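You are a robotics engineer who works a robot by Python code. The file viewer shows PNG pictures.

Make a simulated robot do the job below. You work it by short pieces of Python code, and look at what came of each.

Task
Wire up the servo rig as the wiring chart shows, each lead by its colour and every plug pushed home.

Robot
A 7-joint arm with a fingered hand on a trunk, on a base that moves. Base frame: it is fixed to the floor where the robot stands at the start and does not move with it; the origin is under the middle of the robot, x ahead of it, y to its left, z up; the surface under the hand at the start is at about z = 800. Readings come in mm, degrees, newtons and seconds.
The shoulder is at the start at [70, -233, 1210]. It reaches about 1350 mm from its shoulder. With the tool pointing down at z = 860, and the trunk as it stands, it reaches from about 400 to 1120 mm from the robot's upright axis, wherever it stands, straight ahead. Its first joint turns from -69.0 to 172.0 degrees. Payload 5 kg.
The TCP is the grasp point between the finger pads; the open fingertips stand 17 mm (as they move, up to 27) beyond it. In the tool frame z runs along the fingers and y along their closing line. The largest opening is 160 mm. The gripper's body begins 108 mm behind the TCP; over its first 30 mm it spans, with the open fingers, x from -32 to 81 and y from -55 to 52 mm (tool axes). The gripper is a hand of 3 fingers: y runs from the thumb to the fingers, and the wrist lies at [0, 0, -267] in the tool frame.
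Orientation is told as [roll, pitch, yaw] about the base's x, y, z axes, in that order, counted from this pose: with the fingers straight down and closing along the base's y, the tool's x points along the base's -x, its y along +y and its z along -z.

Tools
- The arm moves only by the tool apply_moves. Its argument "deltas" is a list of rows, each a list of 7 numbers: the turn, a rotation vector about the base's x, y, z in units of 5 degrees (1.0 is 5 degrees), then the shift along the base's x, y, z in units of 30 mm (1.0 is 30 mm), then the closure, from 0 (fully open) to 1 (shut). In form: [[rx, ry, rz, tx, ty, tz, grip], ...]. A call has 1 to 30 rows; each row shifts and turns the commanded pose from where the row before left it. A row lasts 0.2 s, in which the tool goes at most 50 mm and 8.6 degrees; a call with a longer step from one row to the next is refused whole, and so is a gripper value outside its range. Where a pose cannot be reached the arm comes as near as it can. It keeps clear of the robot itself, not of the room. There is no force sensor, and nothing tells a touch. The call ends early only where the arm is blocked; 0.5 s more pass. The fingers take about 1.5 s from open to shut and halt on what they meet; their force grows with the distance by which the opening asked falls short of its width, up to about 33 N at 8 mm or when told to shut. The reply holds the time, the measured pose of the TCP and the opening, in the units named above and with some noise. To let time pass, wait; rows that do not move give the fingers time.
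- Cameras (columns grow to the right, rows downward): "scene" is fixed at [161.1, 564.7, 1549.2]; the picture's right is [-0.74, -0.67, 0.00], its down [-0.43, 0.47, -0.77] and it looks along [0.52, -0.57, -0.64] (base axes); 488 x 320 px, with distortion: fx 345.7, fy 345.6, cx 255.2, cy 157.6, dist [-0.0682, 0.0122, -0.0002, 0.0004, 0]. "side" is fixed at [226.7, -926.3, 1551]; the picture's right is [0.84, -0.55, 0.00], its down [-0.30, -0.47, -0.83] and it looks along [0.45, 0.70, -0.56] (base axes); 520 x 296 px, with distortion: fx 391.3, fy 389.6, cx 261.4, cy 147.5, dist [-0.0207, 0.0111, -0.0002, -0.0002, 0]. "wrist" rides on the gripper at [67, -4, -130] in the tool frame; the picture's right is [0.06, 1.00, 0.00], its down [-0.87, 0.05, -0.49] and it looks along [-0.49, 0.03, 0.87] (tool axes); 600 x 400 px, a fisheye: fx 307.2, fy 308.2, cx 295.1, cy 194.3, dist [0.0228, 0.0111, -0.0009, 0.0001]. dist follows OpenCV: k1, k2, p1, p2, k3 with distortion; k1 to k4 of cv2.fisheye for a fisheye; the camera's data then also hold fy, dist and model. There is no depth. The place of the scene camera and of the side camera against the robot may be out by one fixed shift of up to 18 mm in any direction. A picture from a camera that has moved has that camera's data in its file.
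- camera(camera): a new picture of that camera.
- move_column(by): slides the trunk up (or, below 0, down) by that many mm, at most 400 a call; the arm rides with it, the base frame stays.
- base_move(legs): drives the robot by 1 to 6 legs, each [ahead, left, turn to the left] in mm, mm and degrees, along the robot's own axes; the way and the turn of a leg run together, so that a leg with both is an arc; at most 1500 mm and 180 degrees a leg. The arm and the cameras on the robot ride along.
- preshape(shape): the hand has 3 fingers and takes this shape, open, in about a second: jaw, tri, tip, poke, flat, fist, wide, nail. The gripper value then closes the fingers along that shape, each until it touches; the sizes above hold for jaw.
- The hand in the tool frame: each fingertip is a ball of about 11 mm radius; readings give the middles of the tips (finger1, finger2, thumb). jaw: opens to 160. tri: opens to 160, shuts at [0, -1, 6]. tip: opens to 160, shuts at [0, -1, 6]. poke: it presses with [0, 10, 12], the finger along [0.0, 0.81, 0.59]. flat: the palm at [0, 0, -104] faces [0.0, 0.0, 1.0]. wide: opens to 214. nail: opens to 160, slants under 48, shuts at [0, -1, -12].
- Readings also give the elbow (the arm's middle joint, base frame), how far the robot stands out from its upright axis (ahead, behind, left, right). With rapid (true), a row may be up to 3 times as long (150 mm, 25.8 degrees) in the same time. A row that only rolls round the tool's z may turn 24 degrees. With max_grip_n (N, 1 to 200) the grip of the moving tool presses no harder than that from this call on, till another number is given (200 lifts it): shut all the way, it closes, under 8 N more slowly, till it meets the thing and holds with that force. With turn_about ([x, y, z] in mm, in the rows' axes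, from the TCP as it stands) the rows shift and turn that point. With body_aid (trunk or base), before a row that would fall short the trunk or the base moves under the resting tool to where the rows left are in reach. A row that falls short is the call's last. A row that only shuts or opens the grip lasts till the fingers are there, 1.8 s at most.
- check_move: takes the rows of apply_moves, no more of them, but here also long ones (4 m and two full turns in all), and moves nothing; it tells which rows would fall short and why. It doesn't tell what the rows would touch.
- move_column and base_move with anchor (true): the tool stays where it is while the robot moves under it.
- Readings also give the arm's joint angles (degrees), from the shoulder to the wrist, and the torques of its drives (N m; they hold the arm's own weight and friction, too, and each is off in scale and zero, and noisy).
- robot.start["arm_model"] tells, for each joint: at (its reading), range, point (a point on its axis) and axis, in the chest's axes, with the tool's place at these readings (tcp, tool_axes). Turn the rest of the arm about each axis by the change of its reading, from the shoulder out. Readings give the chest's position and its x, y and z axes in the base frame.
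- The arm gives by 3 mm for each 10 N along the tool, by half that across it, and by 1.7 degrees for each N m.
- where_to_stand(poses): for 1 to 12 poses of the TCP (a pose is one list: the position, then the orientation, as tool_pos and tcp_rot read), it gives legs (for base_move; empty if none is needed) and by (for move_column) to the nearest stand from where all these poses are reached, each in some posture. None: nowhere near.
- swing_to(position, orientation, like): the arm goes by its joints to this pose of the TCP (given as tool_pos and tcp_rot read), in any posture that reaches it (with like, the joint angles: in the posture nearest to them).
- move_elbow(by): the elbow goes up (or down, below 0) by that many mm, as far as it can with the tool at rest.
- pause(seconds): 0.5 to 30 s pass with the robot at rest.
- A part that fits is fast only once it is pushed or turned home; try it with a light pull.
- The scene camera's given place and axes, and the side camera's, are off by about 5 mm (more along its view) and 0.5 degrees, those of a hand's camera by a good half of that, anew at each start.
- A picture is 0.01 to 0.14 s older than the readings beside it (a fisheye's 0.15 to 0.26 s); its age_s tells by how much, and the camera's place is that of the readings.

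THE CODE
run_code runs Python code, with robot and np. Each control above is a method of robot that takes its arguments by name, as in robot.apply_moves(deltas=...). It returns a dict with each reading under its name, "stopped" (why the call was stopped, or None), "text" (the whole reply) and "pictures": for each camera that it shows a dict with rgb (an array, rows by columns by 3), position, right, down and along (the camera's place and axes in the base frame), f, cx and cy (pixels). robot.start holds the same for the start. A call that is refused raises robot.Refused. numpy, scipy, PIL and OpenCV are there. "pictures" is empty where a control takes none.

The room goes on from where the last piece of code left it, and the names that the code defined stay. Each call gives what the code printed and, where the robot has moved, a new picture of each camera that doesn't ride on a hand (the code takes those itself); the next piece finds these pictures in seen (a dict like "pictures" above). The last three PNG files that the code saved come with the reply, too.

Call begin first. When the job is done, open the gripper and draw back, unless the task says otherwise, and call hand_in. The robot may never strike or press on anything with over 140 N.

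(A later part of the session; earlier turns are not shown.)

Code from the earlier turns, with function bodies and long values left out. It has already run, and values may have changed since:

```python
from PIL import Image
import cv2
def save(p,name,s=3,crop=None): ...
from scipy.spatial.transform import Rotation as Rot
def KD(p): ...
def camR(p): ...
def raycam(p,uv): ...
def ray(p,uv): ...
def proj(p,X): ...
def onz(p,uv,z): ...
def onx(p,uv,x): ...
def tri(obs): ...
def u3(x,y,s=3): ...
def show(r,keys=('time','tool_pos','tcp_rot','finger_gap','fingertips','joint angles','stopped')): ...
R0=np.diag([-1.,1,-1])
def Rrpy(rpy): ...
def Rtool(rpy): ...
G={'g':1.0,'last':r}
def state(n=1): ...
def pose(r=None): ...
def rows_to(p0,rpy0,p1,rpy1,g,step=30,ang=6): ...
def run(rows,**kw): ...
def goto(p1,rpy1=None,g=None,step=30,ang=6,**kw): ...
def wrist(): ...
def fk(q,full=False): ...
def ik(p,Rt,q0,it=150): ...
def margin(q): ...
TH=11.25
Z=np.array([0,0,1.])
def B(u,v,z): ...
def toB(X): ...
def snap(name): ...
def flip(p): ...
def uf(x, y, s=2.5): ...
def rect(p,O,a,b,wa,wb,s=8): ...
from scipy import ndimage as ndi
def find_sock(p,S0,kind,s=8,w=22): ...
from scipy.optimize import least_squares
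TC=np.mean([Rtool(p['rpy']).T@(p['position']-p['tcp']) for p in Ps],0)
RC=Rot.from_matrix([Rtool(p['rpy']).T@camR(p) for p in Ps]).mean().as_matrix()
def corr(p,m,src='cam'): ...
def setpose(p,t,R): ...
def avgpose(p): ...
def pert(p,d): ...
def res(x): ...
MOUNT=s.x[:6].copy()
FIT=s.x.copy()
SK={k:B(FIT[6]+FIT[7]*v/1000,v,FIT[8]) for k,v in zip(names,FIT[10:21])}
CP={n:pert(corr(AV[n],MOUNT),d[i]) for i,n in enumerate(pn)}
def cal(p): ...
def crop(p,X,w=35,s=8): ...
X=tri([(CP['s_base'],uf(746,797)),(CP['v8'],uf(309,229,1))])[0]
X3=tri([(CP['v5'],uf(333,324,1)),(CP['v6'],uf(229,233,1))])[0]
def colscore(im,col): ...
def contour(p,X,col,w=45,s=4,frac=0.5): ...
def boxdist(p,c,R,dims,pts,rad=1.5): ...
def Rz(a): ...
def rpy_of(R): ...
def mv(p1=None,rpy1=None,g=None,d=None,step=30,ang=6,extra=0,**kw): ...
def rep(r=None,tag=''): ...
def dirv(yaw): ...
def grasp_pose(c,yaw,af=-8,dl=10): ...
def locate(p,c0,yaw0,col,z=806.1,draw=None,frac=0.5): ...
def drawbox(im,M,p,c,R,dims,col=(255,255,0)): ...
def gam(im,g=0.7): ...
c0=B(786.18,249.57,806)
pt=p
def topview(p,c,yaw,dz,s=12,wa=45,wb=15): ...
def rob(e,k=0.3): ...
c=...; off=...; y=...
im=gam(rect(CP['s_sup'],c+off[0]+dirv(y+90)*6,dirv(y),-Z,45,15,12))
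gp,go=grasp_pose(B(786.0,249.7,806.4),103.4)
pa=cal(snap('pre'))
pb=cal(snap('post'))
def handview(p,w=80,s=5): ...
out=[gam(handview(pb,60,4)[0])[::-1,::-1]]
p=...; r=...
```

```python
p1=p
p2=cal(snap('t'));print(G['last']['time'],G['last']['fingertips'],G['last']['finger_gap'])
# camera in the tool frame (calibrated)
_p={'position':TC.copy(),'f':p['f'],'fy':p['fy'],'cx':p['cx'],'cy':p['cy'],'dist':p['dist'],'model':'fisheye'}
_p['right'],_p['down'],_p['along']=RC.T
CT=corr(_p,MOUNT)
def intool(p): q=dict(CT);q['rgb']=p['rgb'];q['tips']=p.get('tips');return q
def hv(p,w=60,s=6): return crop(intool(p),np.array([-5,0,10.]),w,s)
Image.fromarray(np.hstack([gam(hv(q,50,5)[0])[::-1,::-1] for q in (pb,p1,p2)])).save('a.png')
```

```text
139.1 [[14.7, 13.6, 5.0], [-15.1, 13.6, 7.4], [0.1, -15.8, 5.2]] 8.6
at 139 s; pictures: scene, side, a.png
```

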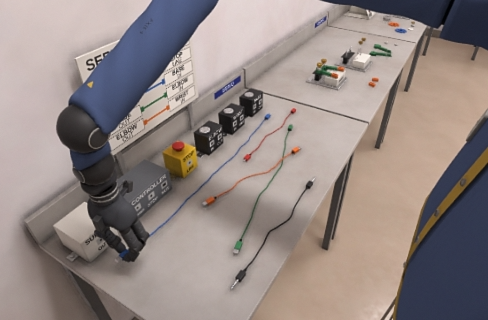

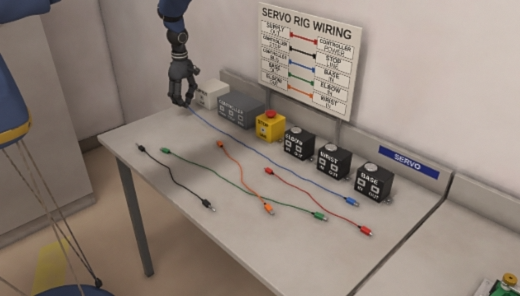

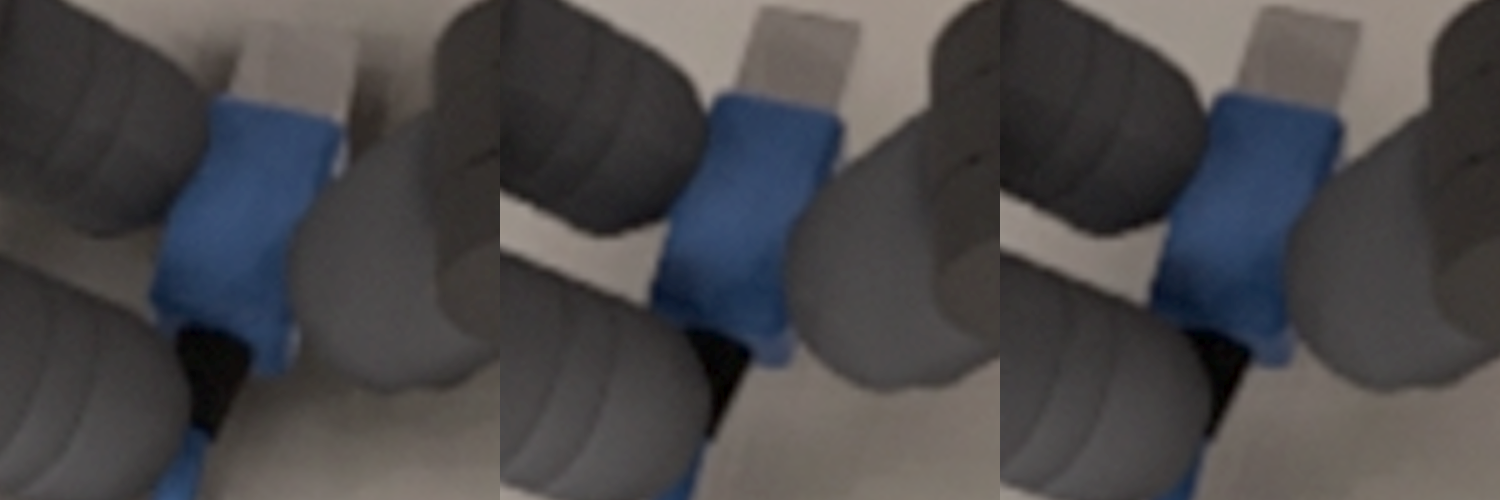

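```python
from scipy.spatial import ConvexHull
def fib(n):
    i=np.arange(n)+.5;ph=np.arccos(1-2*i/n);th=np.pi*(1+5**.5)*i
    return np.c_[np.cos(th)*np.sin(ph),np.sin(th)*np.sin(ph),np.cos(ph)]
def rbox(c,h,r):
    d=fib(400);return np.array(c)+np.sign(d)*(np.array(h)-r)+r*d
def cone(x0,r0,x1,r1):
    a=np.linspace(0,2*np.pi,40,endpoint=False)
    return np.vstack([np.c_[np.full(40,x),r*np.cos(a),r*np.sin(a)] for x,r in((x0,r0),(x1,r1))])
def model(kind,L=25,W=14,H=12,tl=None,tw=12,th=7.8,bl=10,r0=3.9,r1=2.7):
    parts=[rbox([0,0,0],[L/2,W/2,H/2],1.5),cone(-L/2,r0,-L/2-bl,r1)]
    if kind=='usb':
        tl=tl or 11.8;parts.append(rbox([L/2+tl/2,0,0],[tl/2,tw/2,th/2],0.3))
    elif kind=='barrel':
        tl=tl or 9.5;parts.append(cone(L/2,2.75,L/2+tl,2.75))
    else:
        tl=tl or 30;parts.append(cone(L/2,3.17,L/2+tl,3.17))
    return {'parts':parts,'eq':[ConvexHull(q).equations for q in parts],'tip':L/2+tl,'kind':kind}
def hit(eq,o,X,eps=0.15):
    d=X-o;den=d@eq[:,:3].T;num=-(eq[:,:3]@o+eq[:,3]+eps)
    with np.errstate(divide='ignore',invalid='ignore'):t=num/den
    tin=np.where(den<0,t,-np.inf).max(1);tout=np.where(den>0,t,np.inf).min(1)
    return (tin<tout)&(tin<1)
def finger_spheres(tips):
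    out=[]
    for i,t in enumerate(np.array(tips)):
        j=t+(np.array([0,21,-15.5]) if i<2 else np.array([0,-13,-20]))
        for a in np.linspace(0,1,5): out.append((t+(j-t)*a,(10.7 if i<2 else 11.7)+1.5*a))
    return out
def sil(p,md,c,R,sph=(),mar=1.0,sp=1.5):
    o=R.T@(p['position']-c);P3=[];N=[];ID=[]
    for k,q in enumerate(md['parts']):
        uv=proj(p,c+q@R.T);h=ConvexHull(uv).vertices
        a=uv[h];b=np.roll(a,-1,0);A=q[h];Bq=np.roll(A,-1,0);l=np.linalg.norm(b-a,axis=1);cl=np.r_[0,np.cumsum(l)]
        ss=np.arange(0,cl[-1],sp);i=np.searchsorted(cl,ss,side='right')-1;t=((ss-cl[i])/l[i])[:,None]
        X=A[i]*(1-t)+Bq[i]*t;e=(b-a)[i]/l[i][:,None];n=np.c_[e[:,1],-e[:,0]]
        ok=np.ones(len(X),bool)
        for j,eq in enumerate(md['eq']):
            if j!=k: ok&=~hit(eq,o,X,-0.5 if (j==0 and k==2) else 0.15)
        Xw=c+X@R.T;d=Xw-p['position'];d/=np.linalg.norm(d,axis=1)[:,None]
        for s0,rr in sph:
            w=s0-p['position'];ok&=np.linalg.norm(w-(d@w)[:,None]*d,axis=1)>rr+mar
        P3.append(X[ok]);N.append(n[ok]);ID.append(np.full(ok.sum(),k))
    return np.vstack(P3),np.vstack(N),np.concatenate(ID)
def edgesearch(im,uv,n,rg):
    ts=np.arange(-rg-1,rg+1.01,0.25);t=np.c_[-n[:,1],n[:,0]];acc=0
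    for o in(-0.8,0,0.8):
        q=(uv[:,None]+n[:,None]*ts[None,:,None]+t[:,None]*o).astype(np.float32)
        acc=acc+cv2.remap(im,q[...,0],q[...,1],cv2.INTER_CUBIC)/3
    g=np.linalg.norm(acc[:,4:]-acc[:,:-4],axis=2);tt=ts[2:-2]
    g=ndi.gaussian_filter1d(g,1.0,axis=1)
    gw=g*np.exp(-(tt/(1.3*rg))**2)
    loc=np.zeros_like(g,bool);loc[:,1:-1]=(g[:,1:-1]>=g[:,:-2])&(g[:,1:-1]>=g[:,2:])
    i=np.where(loc,gw,-1).argmax(1);r_=np.arange(len(i));ok=loc[r_,i];i=np.clip(i,1,len(tt)-2)
    a,b,c=g[r_,i-1],g[r_,i],g[r_,i+1];d=tt[i]+0.25*0.5*(a-c)/np.minimum(a-2*b+c,-1e-6)
    return np.where(ok,d,0),np.where(ok,np.clip((b-2.5)/6,0,1),0)
def fitplug(p,md,c,R,sph=(),sig=(3,3,3,10,10,10),rgs=(4,3,2,1.5,1.5),prior=None):
    im=p['rgb'].astype(np.float32);c0,R0_=prior or (c,R);sig=np.array(sig,float)
    for rg in rgs:
        X,n,ID=sil(p,md,c,R,sph);uv=proj(p,c+X@R.T);d,w=edgesearch(im,uv,n,rg);tg=uv+n*d[:,None]
        def f(x):
            Rn=Rot.from_rotvec(x[3:],degrees=True).as_matrix()@R;cn=c+x[:3]
            e=((proj(p,cn+X@Rn.T)-tg)*n).sum(1)
            return np.r_[rob(e,0.2*rg+0.1)*w/0.5,R0_.T@(cn-c0)/sig[:3],Rot.from_matrix(R0_.T@Rn).as_rotvec(degrees=True)/sig[3:]]
        s=least_squares(f,np.zeros(6));c=c+s.x[:3];R=Rot.from_rotvec(s.x[3:],degrees=True).as_matrix()@R
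    sd=np.sqrt(np.diag(np.linalg.inv(s.jac.T@s.jac)))
    return c,R,{'sd':sd,'n':int((w>0.3).sum()),'res':np.median(abs(s.fun[:-6][w>0.3]))*0.5,'tg':tg[w>0.3]}
def drawplug(im,M,p,md,c,R,sph=(),info=None):
    X,n,ID=sil(p,md,c,R,sph,sp=1.0)
    for u in proj(p,c+X@R.T)*M[0,0]+M[:,2]: cv2.circle(im,(int(round(u[0])),int(round(u[1]))),1,(255,255,0),-1)
    if info is not None:
        for u in info['tg']*M[0,0]+M[:,2]: cv2.circle(im,(int(round(u[0])),int(round(u[1]))),1,(255,0,0),-1)
MD={k:model(k) for k in('usb','barrel','jack')}
# plug in "level hand" axes (forward,left,up) for printing
def desc(c,R): return 'fwd,left,up',R0@c,'rpy',rpy_of(R0@R)
out=[]
Rt=Rtool(pa['rpy']);c=Rt.T@(B(786.0,249.7,806.4)-pa['tcp']);R=Rt.T@Rz(103.4);print(*desc(c,R))
for q in (pa,pb,p1,p2):
    qt=intool(q);sph=finger_spheres(q['tips'])
    c,R,info=fitplug(qt,MD['usb'],c,R,sph);print(*desc(c,R),info['sd'],info['n'],round(info['res'],2))
    im,M=hv(q,55,6);im=gam(im);drawplug(im,M,qt,MD['usb'],c,R,sph,info);out.append(im[::-1,::-1][:,130:-130])
Image.fromarray(np.hstack(out)).save('a.png')
```

```text
fwd,left,up [  8.07  -0.98 -12.13] rpy [  0.06   0.21 -10.1 ]
fwd,left,up [ 3.96 -1.1  -6.62] rpy [ -4.35   3.28 -10.14] [0.37 0.03 0.66 0.82 0.6  0.16] 170 0.24
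fwd,left,up [ 4.77 -0.52 -7.5 ] rpy [ -1.03   1.35 -11.94] [0.49 0.05 0.84 1.23 0.68 0.17] 95 0.2
fwd,left,up [ 5.58 -0.27 -7.82] rpy [ -0.59  -5.55 -11.71] [0.43 0.06 0.74 1.28 0.71 0.23] 90 0.21
fwd,left,up [ 5.65 -0.26 -7.88] rpy [ -0.43  -5.87 -11.74] [0.43 0.06 0.74 1.26 0.73 0.23] 90 0.2
at 139 s; pictures: a.png
```

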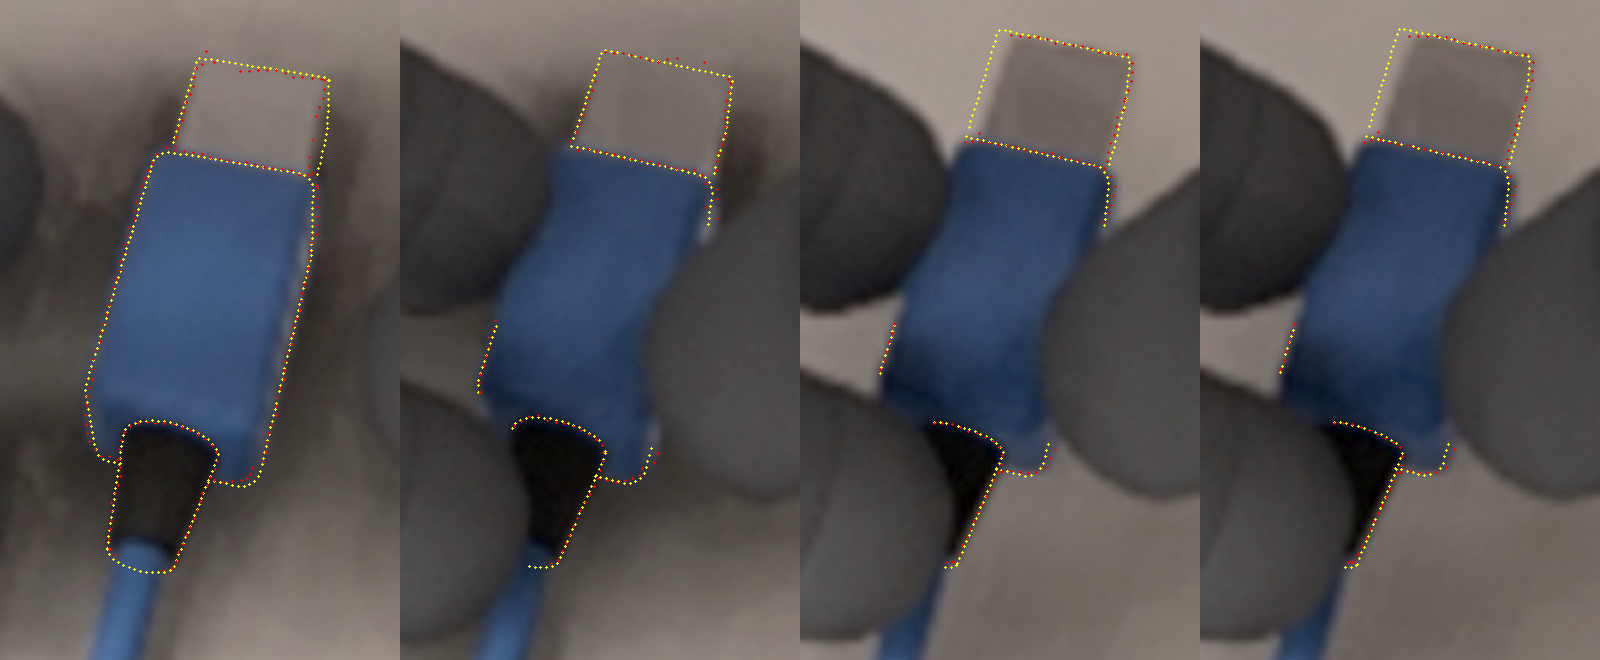

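```python
PAR0=dict(L=25.5,W=14.4,H=12.3,tl=11.8,tw=12,th=7.8,bl=9.5,r0=3.9,r1=2.7)
def parts_of(kind,P):
    L,W,H,tl,tw,th,bl,r0,r1=[P[k] for k in PAR0]
    ps=[rbox([0,0,0],[L/2,W/2,H/2],P.get('rr',1.5)),cone(-L/2,r0,-L/2-bl,r1)]
    ps.append(rbox([L/2+tl/2,0,0],[tl/2,tw/2,th/2],0.3) if kind=='usb' else cone(L/2,tw/2,L/2+tl,tw/2))
    return ps
def model(kind,P):
    parts=parts_of(kind,P)
    return {'parts':parts,'eq':[ConvexHull(q).equations for q in parts],'tip':P['L']/2+P['tl'],'kind':kind,'P':dict(P)}
def support(p,parts,c,R,uvn,n,ID):
    # signed distance of target points outside the projected hull along n
    e=np.zeros(len(n))
    for k,q in enumerate(parts):
        m=ID==k
        if m.any(): e[m]=(proj(p,c+q@R.T)@n[m].T).max(0)-(uvn[m]*n[m]).sum(1)
    return e
def calib(kind,P,groups,free,its=(2.5,2,1.5,1.5)):
    P=dict(P);G_=[np.r_[c,y] for c,y,vs in groups];nv=sum(len(g[2]) for g in groups);off=np.zeros((nv,3))
    for rg in its:
        md=model(kind,P);data=[];i=0
        for gi,(c_,y_,vs) in enumerate(groups):
            for q in vs:
                c=G_[gi][:3]+off[i];R=Rz(G_[gi][3])
                sph=[(q['tcp']+Rtool(q['rpy'])@a,b) for a,b in finger_spheres(q['tips'])] if 'tips' in q else ()
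                X,n,ID=sil(q,md,c,R,sph);uv=proj(q,c+X@R.T);d,w=edgesearch(q['rgb'].astype(np.float32),uv,n,rg)
                data.append((gi,i,q,uv+n*d[:,None],n,ID,w));i+=1
        def f(x):
            Q=dict(P);Q.update(zip(free,x[:len(free)]));ps=parts_of(kind,Q);g=x[len(free):len(free)+4*len(groups)].reshape(-1,4);o=x[-3*nv:].reshape(-1,3)
            return np.r_[np.concatenate([rob(support(q,ps,g[gi,:3]+o[i],Rz(g[gi,3]),tg,n,ID),0.4)*w for gi,i,q,tg,n,ID,w in data]),o.ravel()*3]
        s=least_squares(f,np.r_[[P[k] for k in free],np.concatenate(G_),off.ravel()],max_nfev=15)
        P.update(zip(free,s.x[:len(free)].tolist()));G_=list(s.x[len(free):len(free)+4*len(groups)].reshape(-1,4));off=s.x[-3*nv:].reshape(-1,3)
    print({k:round(v,2) for k,v in P.items()},[(toB(g[:3]),round(g[3],1)) for g in G_],np.median(abs(s.fun)));print(off.T)
    return P,G_,off
P0=dict(PAR0,rr=1.5)
grp=[(B(786,249.7,806.4),103.4,[CP[n] for n in ['s_sup','v1','s_ctl','v2','v3']]+[pt,pa]),(B(815.94,-532,806.4),-76.45,[CP[n] for n in ['s_base','v8','s_wr','v7']])]
PU,G_,off=calib('usb',P0,grp,list(P0))
MD['usb']=model('usb',PU)
out=[];i=0
for gi,(c_,y_,vs) in enumerate(grp):
    for q in vs:
        c=G_[gi][:3]+off[i];i+=1
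        im,M=crop(q,c,50,4);im=gam(im);drawplug(im,M,q,MD['usb'],c,Rz(G_[gi][3]));out.append(im[::-1,::-1])
out.append(out[0]*0)
Image.fromarray(np.vstack([np.hstack(out[i:i+4]) for i in (0,4,8)])).save('a.png')
```

```text
{'L': 26.13, 'W': 15.44, 'H': 13.21, 'tl': 11.15, 'tw': 11.85, 'th': 7.95, 'bl': 9.92, 'r0': 4.31, 'r1': 2.77, 'rr': 2.82} [(array([786.01, 249.59, 805.87]), np.float64(103.5)), (array([ 815.97, -532.01,  806.02]), np.float64(-76.5))] 0.13828735700061365
[[-0.16  0.01 -0.02 -0.13 -0.1   0.28  0.11 -0.07 -0.01  0.07  0.01]
 [ 0.14  0.08  0.1  -0.    0.08  0.05 -0.46  0.14 -0.03 -0.02 -0.1 ]
 [ 0.03 -0.05  0.16 -0.02  0.05 -0.   -0.16 -0.08 -0.02  0.05  0.05]]
at 139 s; pictures: a.png
```

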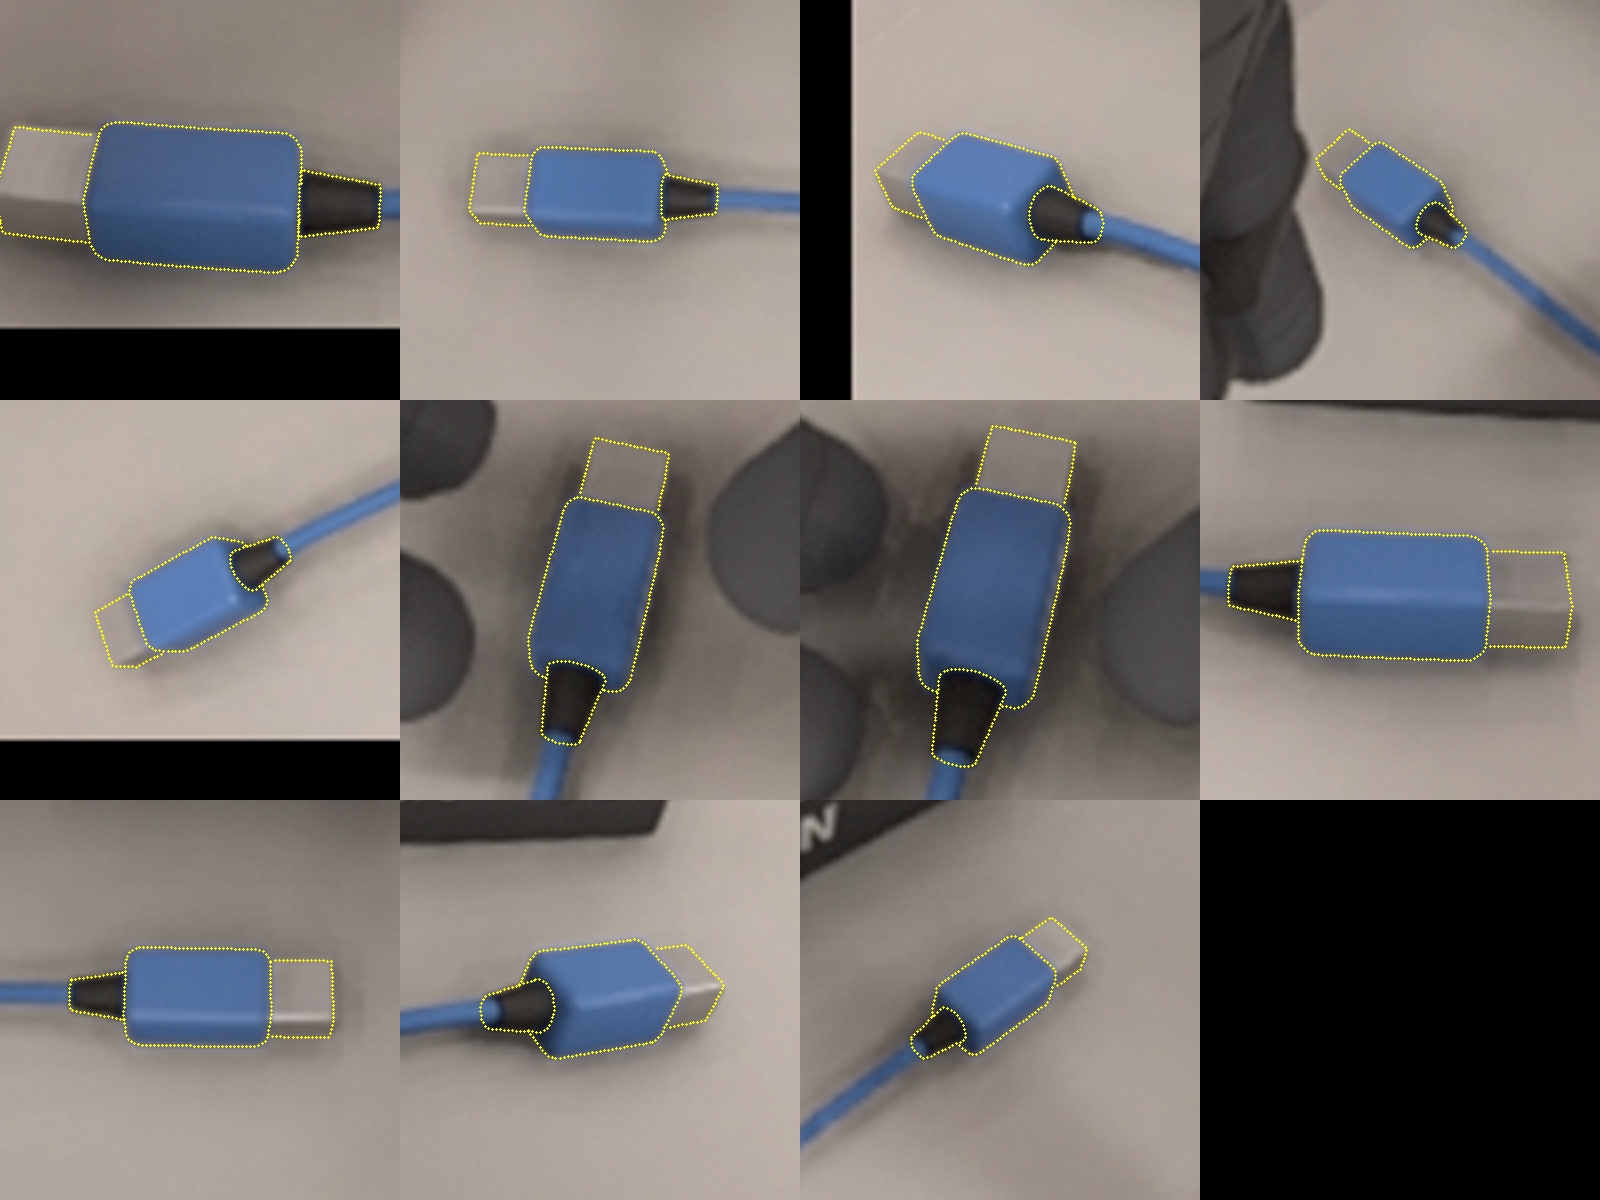

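```python
out=[]
Rt=Rtool(pa['rpy']);c=Rt.T@(B(786.0,249.6,805.9)-pa['tcp']);R=Rt.T@Rz(103.5);print(*desc(c,R))
for q in (pa,pb,p1,p2):
    qt=intool(q);sph=finger_spheres(q['tips'])
    c,R,info=fitplug(qt,MD['usb'],c,R,sph);print(*desc(c,R),info['sd'],info['n'],round(info['res'],2))
    im,M=hv(q,55,6);im=gam(im);drawplug(im,M,qt,MD['usb'],c,R,sph,info);out.append(im[::-1,::-1][:,130:-130])
Image.fromarray(np.hstack(out)).save('a.png')
HOLD={'c':c,'R':R,'md':MD['usb']}
```

```text
fwd,left,up [  7.97  -0.96 -12.63] rpy [  0.06   0.21 -10.  ]
fwd,left,up [  6.8   -1.04 -11.48] rpy [ 0.53  1.   -9.88] [0.29 0.03 0.52 0.73 0.5  0.13] 170 0.16
fwd,left,up [  7.4   -0.61 -11.99] rpy [ -1.5   -0.72 -12.3 ] [0.51 0.06 0.88 1.33 0.74 0.17] 94 0.2
fwd,left,up [  9.09  -0.87 -13.81] rpy [ -4.89  -9.55 -13.86] [0.45 0.06 0.76 1.76 0.84 0.42] 91 0.12
fwd,left,up [  9.41  -0.92 -14.3 ] rpy [ -6.44 -10.49 -14.04] [0.42 0.07 0.7  2.31 0.91 0.62] 89 0.13
at 139 s; pictures: a.png
```

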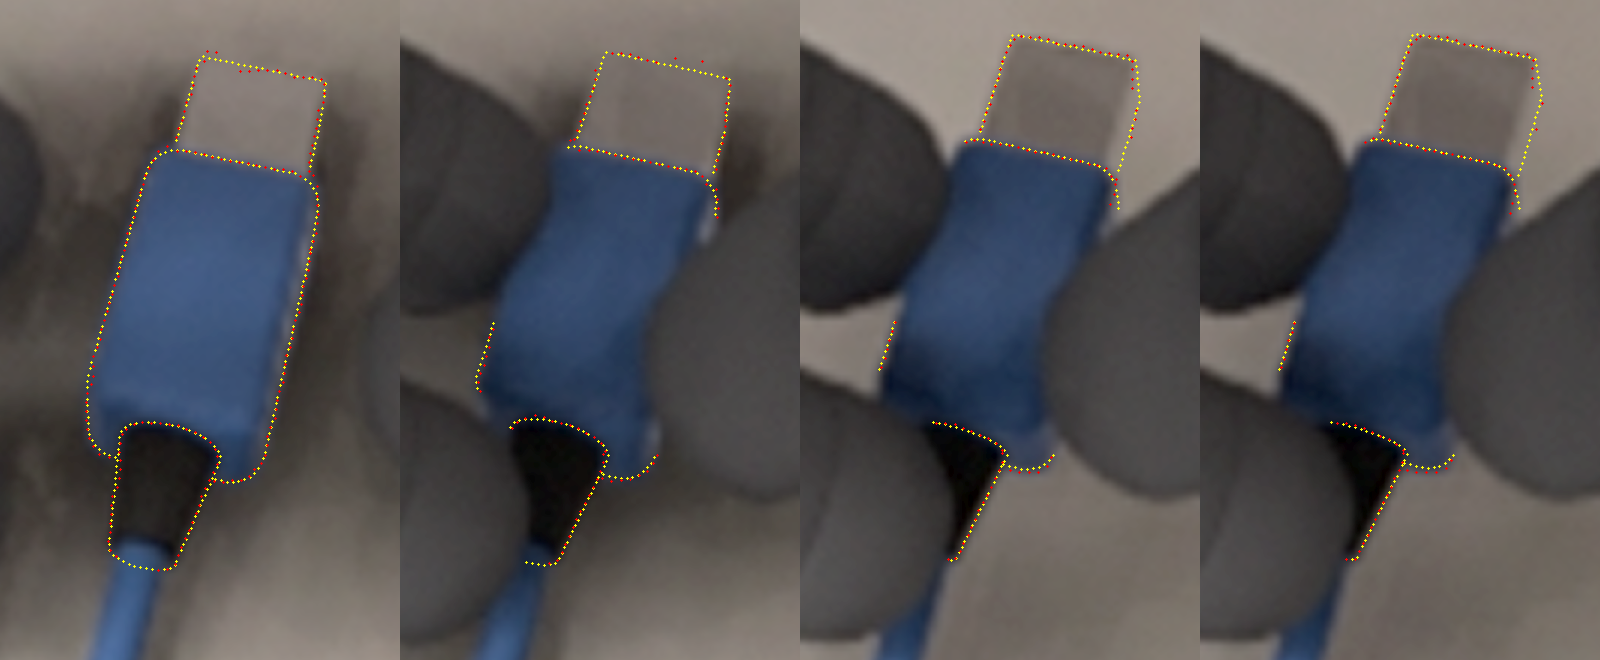

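```python
def look(tag='',w=55,s=6,sig=(3,3,3,10,10,10),rgs=(4,3,2,1.5,1.5)):
    q=snap('t');qt=intool(q);sph=finger_spheres(q['tips'])
    c,R,info=fitplug(qt,HOLD['md'],HOLD['c'],HOLD['R'],sph,sig=sig,rgs=rgs);HOLD['c'],HOLD['R']=c,R
    print(tag,'t',G['last']['time'],*desc(c,R),'n',info['n'],'res',round(info['res'],2),'gap',G['last']['finger_gap'],q['tips'].tolist())
    im,M=hv(q,w,s);im=gam(im);drawplug(im,M,qt,HOLD['md'],c,R,sph,info);G['q']=q
    return np.ascontiguousarray(im[::-1,::-1][:,130:-130])
out=[]
robot.pause(seconds=4);out.append(look('waited'))
r=mv(B(745,190,860),[0,0,80],step=15,ang=5);out.append(look('mid'))
r=mv(B(770,10,860),[0,0,TH+14],step=15,ang=5);out.append(look('end'))
Image.fromarray(np.hstack(out)).save('a.png');save(flip(G['q']),'b.png',2)
```

```text
waited t 143.6 fwd,left,up [  9.47  -0.92 -14.35] rpy [ -6.22 -10.68 -14.09] n 88 res 0.14 gap 8.6 [[14.7, 13.6, 5.0], [-15.1, 13.6, 7.4], [0.1, -15.8, 5.2]]
mid t 146.1 fwd,left,up [  8.36  -0.84 -12.41] rpy [ -4.66  -8.19 -14.77] n 82 res 0.16 gap 8.1 [[14.5, 12.0, 5.2], [-15.1, 13.6, 7.4], [0.1, -15.8, 5.2]]
end t 149.7 fwd,left,up [  8.47  -0.85 -12.35] rpy [ -6.86  -9.3  -15.15] n 86 res 0.15 gap 8.1 [[14.5, 12.0, 5.2], [-15.1, 13.6, 7.4], [-0.5, -15.4, 5.3]]
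at 150 s; pictures: scene, side, a.png, b.png
```

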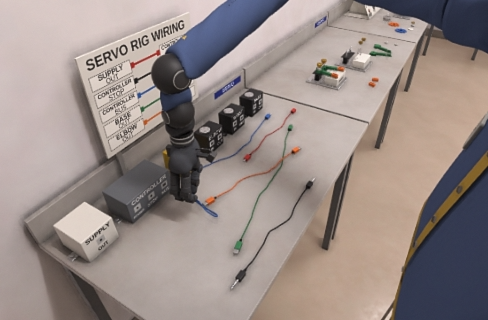

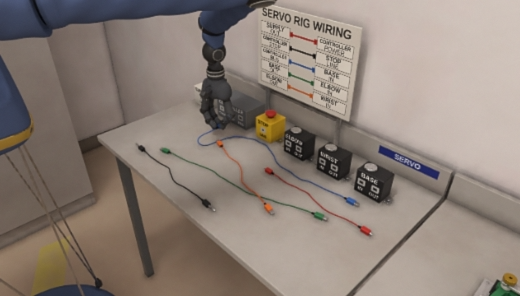

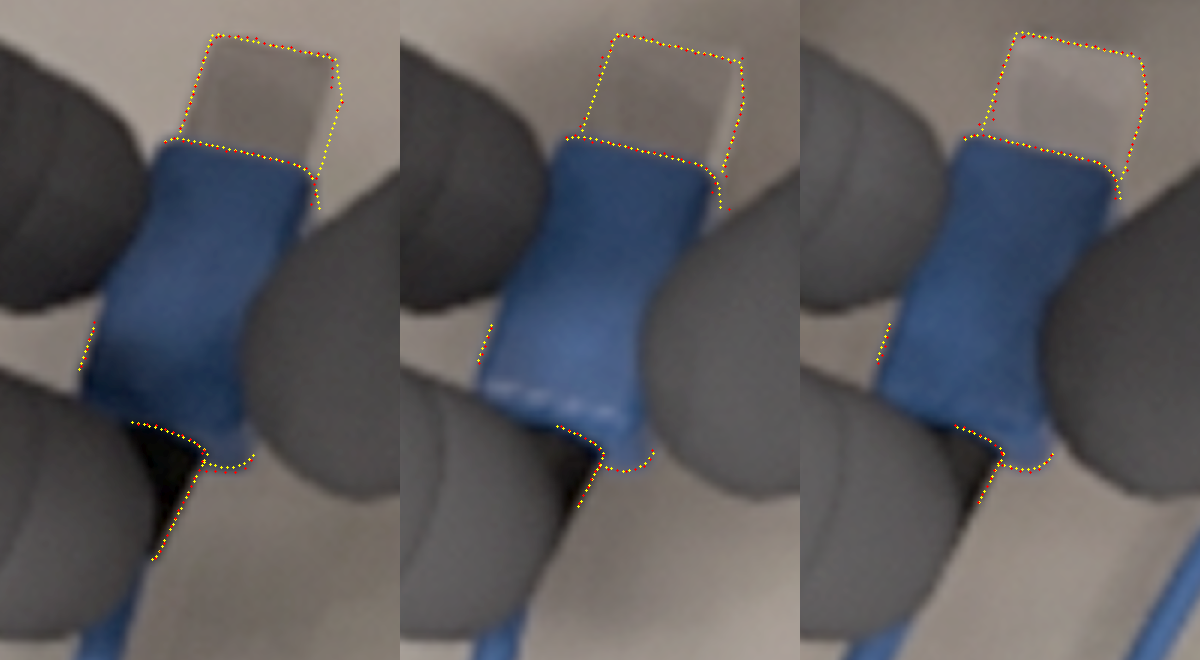

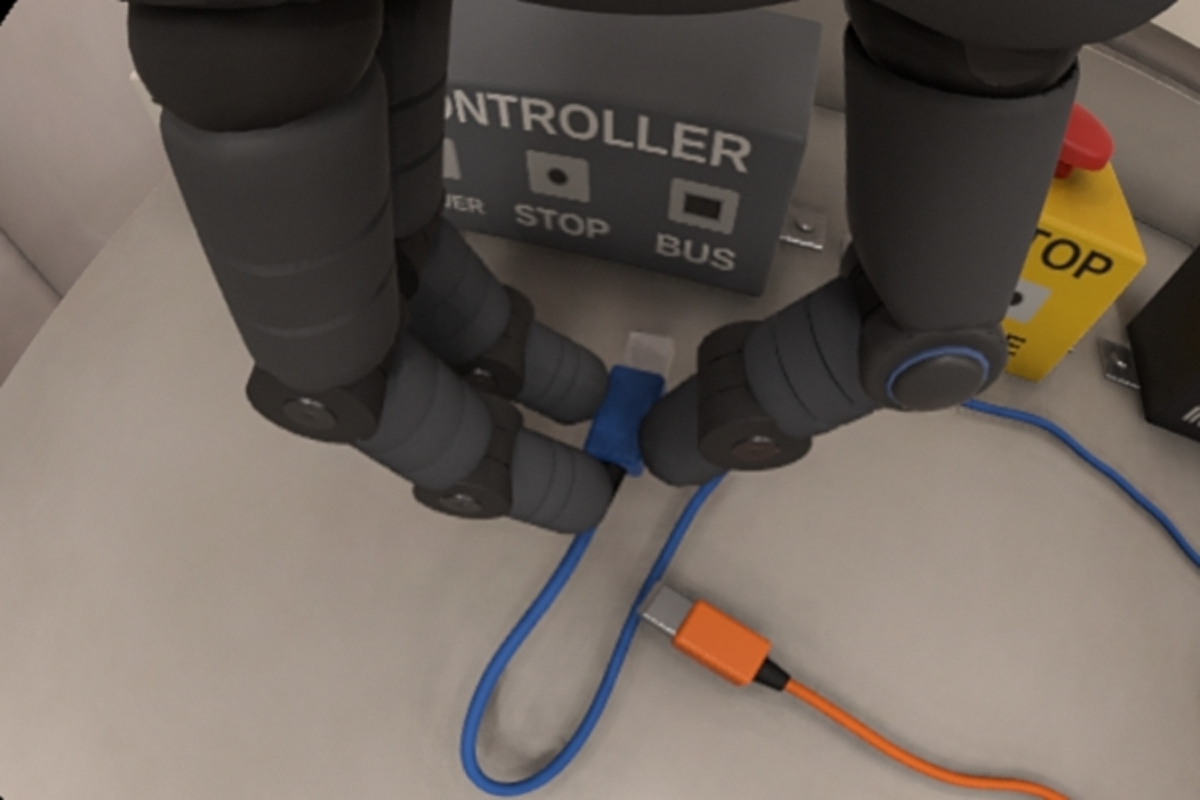

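```python
q=cal(G['q']);print(toB(onz(q,[uf(720,477,2),uf(650,600,2),uf(600,720,2),uf(970,405,2)],802)))
out=[]
r=mv(B(780,40,826),step=10);r=mv(B(780,40,818.5),step=3);out.append(look('down'))
r=mv(g=1.0,max_grip_n=20,extra=3);out.append(look('20N'))
r=mv(d=[0,0,8],step=4);out.append(look('up8'))
r=mv(d=[0,0,28],step=7);out.append(look('up36'))
Image.fromarray(np.hstack(out)).save('a.png')
```

```text
[[ 790.73  -19.44  802.  ]
 [ 744.41   -8.31  802.  ]
 [ 705.29   -4.76  802.  ]
 [ 848.87 -111.44  802.  ]]
down t 153.0 fwd,left,up [  8.71  -0.84 -12.23] rpy [ -2.26  -9.03 -14.59] n 88 res 0.14 gap 8.3 [[14.5, 12.0, 5.2], [-15.6, 13.8, 6.0], [-0.3, -16.1, 5.4]]
20N t 154.8 fwd,left,up [  8.69  -0.52 -11.56] rpy [ -8.26 -12.7  -13.39] n 82 res 0.19 gap 7.8 [[14.8, 11.1, 4.0], [-14.7, 14.1, 7.5], [-0.7, -14.5, 3.2]]
up8 t 157.0 fwd,left,up [  8.89  -0.25 -12.46] rpy [-15.91 -13.61 -13.1 ] n 81 res 0.17 gap 7.1 [[14.1, 11.1, 5.2], [-15.3, 15.7, 6.9], [-0.1, -13.5, 4.3]]
up36 t 158.7 fwd,left,up [  8.77  -0.19 -12.37] rpy [-15.28 -11.58 -13.06] n 78 res 0.13 gap 7.1 [[14.1, 11.1, 5.2], [-15.3, 15.7, 6.9], [-0.1, -13.5, 4.3]]
at 159 s; pictures: scene, side, a.png
```

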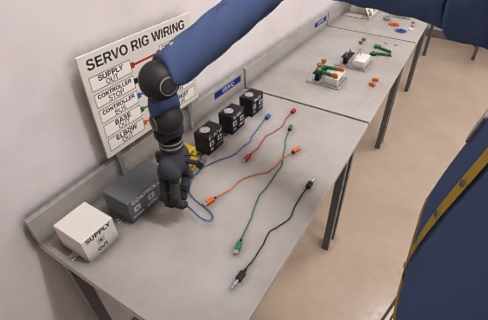

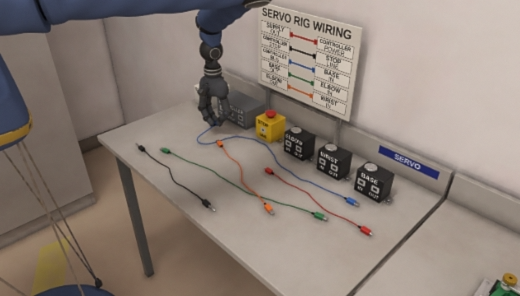

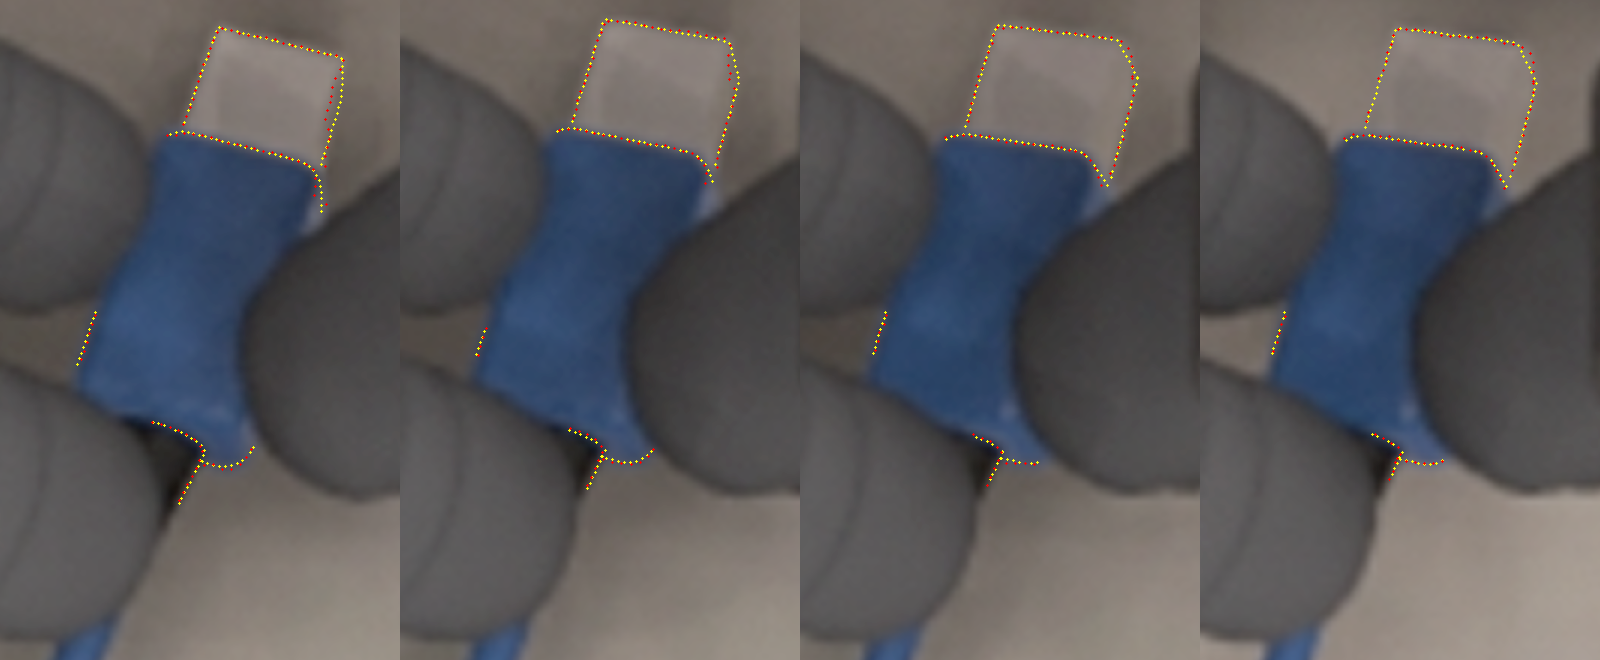

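```python
def GAP(mm): return 1-mm/160.
def onbench(c0,y0,md,q=None,z=806.0,rgs=(6,4,3,2,1.5)):
    q=q or snap('t');p=cal(q);G['q']=q
    sph=[(q['tcp']+Rtool(q['rpy'])@a,b) for a,b in finger_spheres(q['tips'])]
    c,R,info=fitplug(p,md,np.r_[c0[:2],z],Rz(y0),sph,sig=(8,8,0.15,0.5,0.5,20),rgs=rgs)
    im,M=crop(p,c,55,6);im=gam(im);drawplug(im,M,p,md,c,R,sph,info)
    print('bench plug',toB(c),rpy_of(R),'n',info['n'],'res',round(info['res'],2))
    return c,rpy_of(R)[2],np.ascontiguousarray(im[::-1,::-1][:,130:-130])
def grasp_pose(c,yaw,af=-5,dl=6,z=818.3):
    ta=13+af-(15*np.cos(np.radians(dl))-14.5*np.sin(np.radians(dl)))
    p=np.array(c)+ta*dirv(yaw)+0.0*dirv(yaw+90);p[2]=z
    return p,[0,0,yaw+dl]
r=mv(B(780,40,826),step=10);r=mv(B(780,40,819.5),step=3)
r=mv(g=GAP(27),max_grip_n=6)
q=snap('t');Rt=Rtool(q['rpy']);cw=q['tcp']+Rt@HOLD['c'];yw=rpy_of(Rt@HOLD['R'])[2]
c,y,im=onbench(cw,yw,MD['usb'],q);out=[im]
gp,go=grasp_pose(c,y,-5,6)
r=mv(d=[0,0,2]);r=mv(gp+[0,0,3],go,step=5);r=mv(gp,go,step=5);rep()
c,y,im=onbench(c,y,MD['usb']);q=G['q'];Rt=Rtool(q['rpy']);HOLD['c']=Rt.T@(c-q['tcp']);HOLD['R']=Rt.T@Rz(y);print(*desc(HOLD['c'],HOLD['R']))
r=mv(g=1.0,max_grip_n=6);robot.pause(seconds=1);out.append(look('closed'))
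r=mv(d=[0,0,8],step=4);out.append(look('up8'))
r=mv(d=[0,0,28],step=7);robot.pause(seconds=2);out.append(look('up36'))
Image.fromarray(np.hstack(out)).save('a.png')
```

```text
bench plug [787.69  42.59 806.14] [-0.77 -0.46  0.  ] n 170 res 0.21
 cmd [782.39  43.65 818.3 ] err [ 1.19 -1.51  1.5 ] rot [0.0, -0.2, 5.8] gap 27.6 tq [46.78, 4.71, 19.11, -2.28, 0.82, 0.41, -0.83]
bench plug [789.    43.31 806.11] [-1.09 -0.43 -3.15] n 170 res 0.33
fwd,left,up [  5.08   2.1  -13.61] rpy [-0.03  0.2  -8.95]
closed t 167.6 fwd,left,up [  3.91   0.78 -11.82] rpy [ -0.09   1.21 -12.51] n 96 res 0.15 gap 9.8 [[15.1, 16.2, 5.8], [-15.9, 14.7, 6.2], [0.3, -16.2, 5.4]]
up8 t 168.9 fwd,left,up [  3.98   0.91 -12.08] rpy [ -3.56   0.27 -12.96] n 98 res 0.12 gap 9.4 [[15.1, 16.2, 5.8], [-15.5, 15.1, 7.5], [0.0, -15.5, 5.0]]
up36 t 172.5 fwd,left,up [  4.37   0.87 -12.54] rpy [ -3.63  -1.51 -13.66] n 103 res 0.11 gap 9.2 [[15.1, 16.2, 5.8], [-15.0, 16.0, 7.0], [0.0, -15.5, 5.0]]
at 173 s; pictures: scene, side, a.png
```

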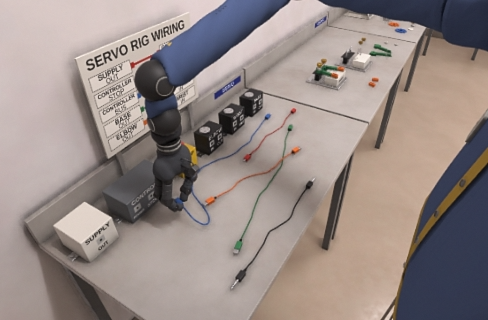

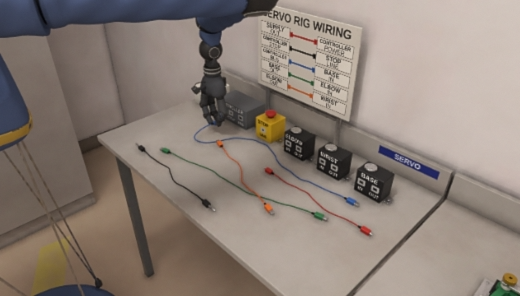

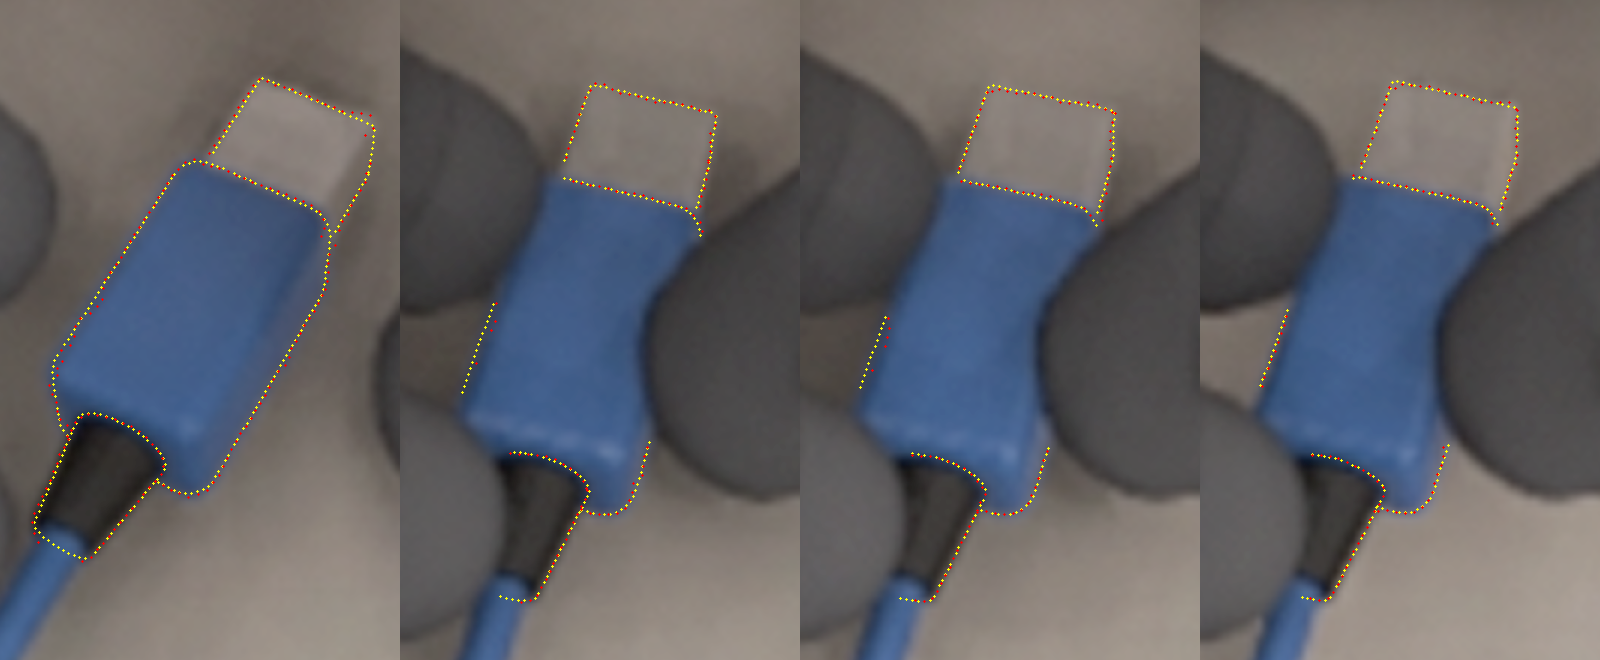

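```python
THF=TH-np.degrees(FIT[7]/1000);UF=dirv(THF);VF=dirv(THF+90);print(THF)
REFV={'sup':'s_sup','pow':'s_ctl','cstop':'s_ctl','bus':'s_ctl','line':'s_line','elbin':'s_elb','elbout':'s_elb','wrin':'s_wr','wrout':'s_wr','bin':'s_base','bout':'s_base'}
out=[]
for k in ['sup','cstop','line','elbin','wrin','bin']:
    im=gam(rect(CP[REFV[k]],SK[k],-VF,-Z,95,50,4))
    for a in range(-90,91,10): cv2.line(im,((a+95)*4,0),((a+95)*4,10),(255,255,0),1);cv2.putText(im,str(-a),((a+95)*4-10,22),0,0.35,(255,255,0),1)
    for b in range(-40,41,10): cv2.line(im,(0,(b+50)*4),(10,(b+50)*4),(255,255,0),1);cv2.putText(im,str(-b),(12,(b+50)*4+4),0,0.35,(255,255,0),1)
    out.append(im)
Image.fromarray(np.vstack([np.hstack(out[i:i+2]) for i in (0,2,4)])).save('a.png')
out=[]
for k in ['sup','cstop','bus','elbin','bin']:
    im=rect(CP[REFV[k]],SK[k],-VF,-Z,15,15,10);out.append(gam(im))
    g=im.astype(float).mean(2);hx=g[145:156].mean(0);hy=g[:,145:156].mean(1);res_=[]
    for h in (hx,hy):
        lo=h[140:161].mean();hi=(h[55:70].mean()+h[231:246].mean())/2 if h is hx else (h[70:85].mean()+h[216:231].mean())/2
        m=np.where(h[60:241]<(lo+hi)/2)[0]+60;res_.append(((m.min()-150.5)/10,(m.max()-149.5)/10))
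    print(k,res_)
Image.fromarray(np.hstack(out)).save('b.png')
```

```text
11.12253349635298
sup [(np.float64(-3.45), np.float64(3.35)), (np.float64(-3.35), np.float64(3.35))]
cstop [(np.float64(-3.85), np.float64(3.85)), (np.float64(-3.75), np.float64(3.75))]
bus [(np.float64(-6.55), np.float64(6.55)), (np.float64(-4.55), np.float64(4.65))]
elbin [(np.float64(-6.55), np.float64(6.55)), (np.float64(-4.55), np.float64(4.55))]
bin [(np.float64(-6.65), np.float64(6.45)), (np.float64(-4.55), np.float64(4.55))]
at 173 s; pictures: a.png, b.png
```

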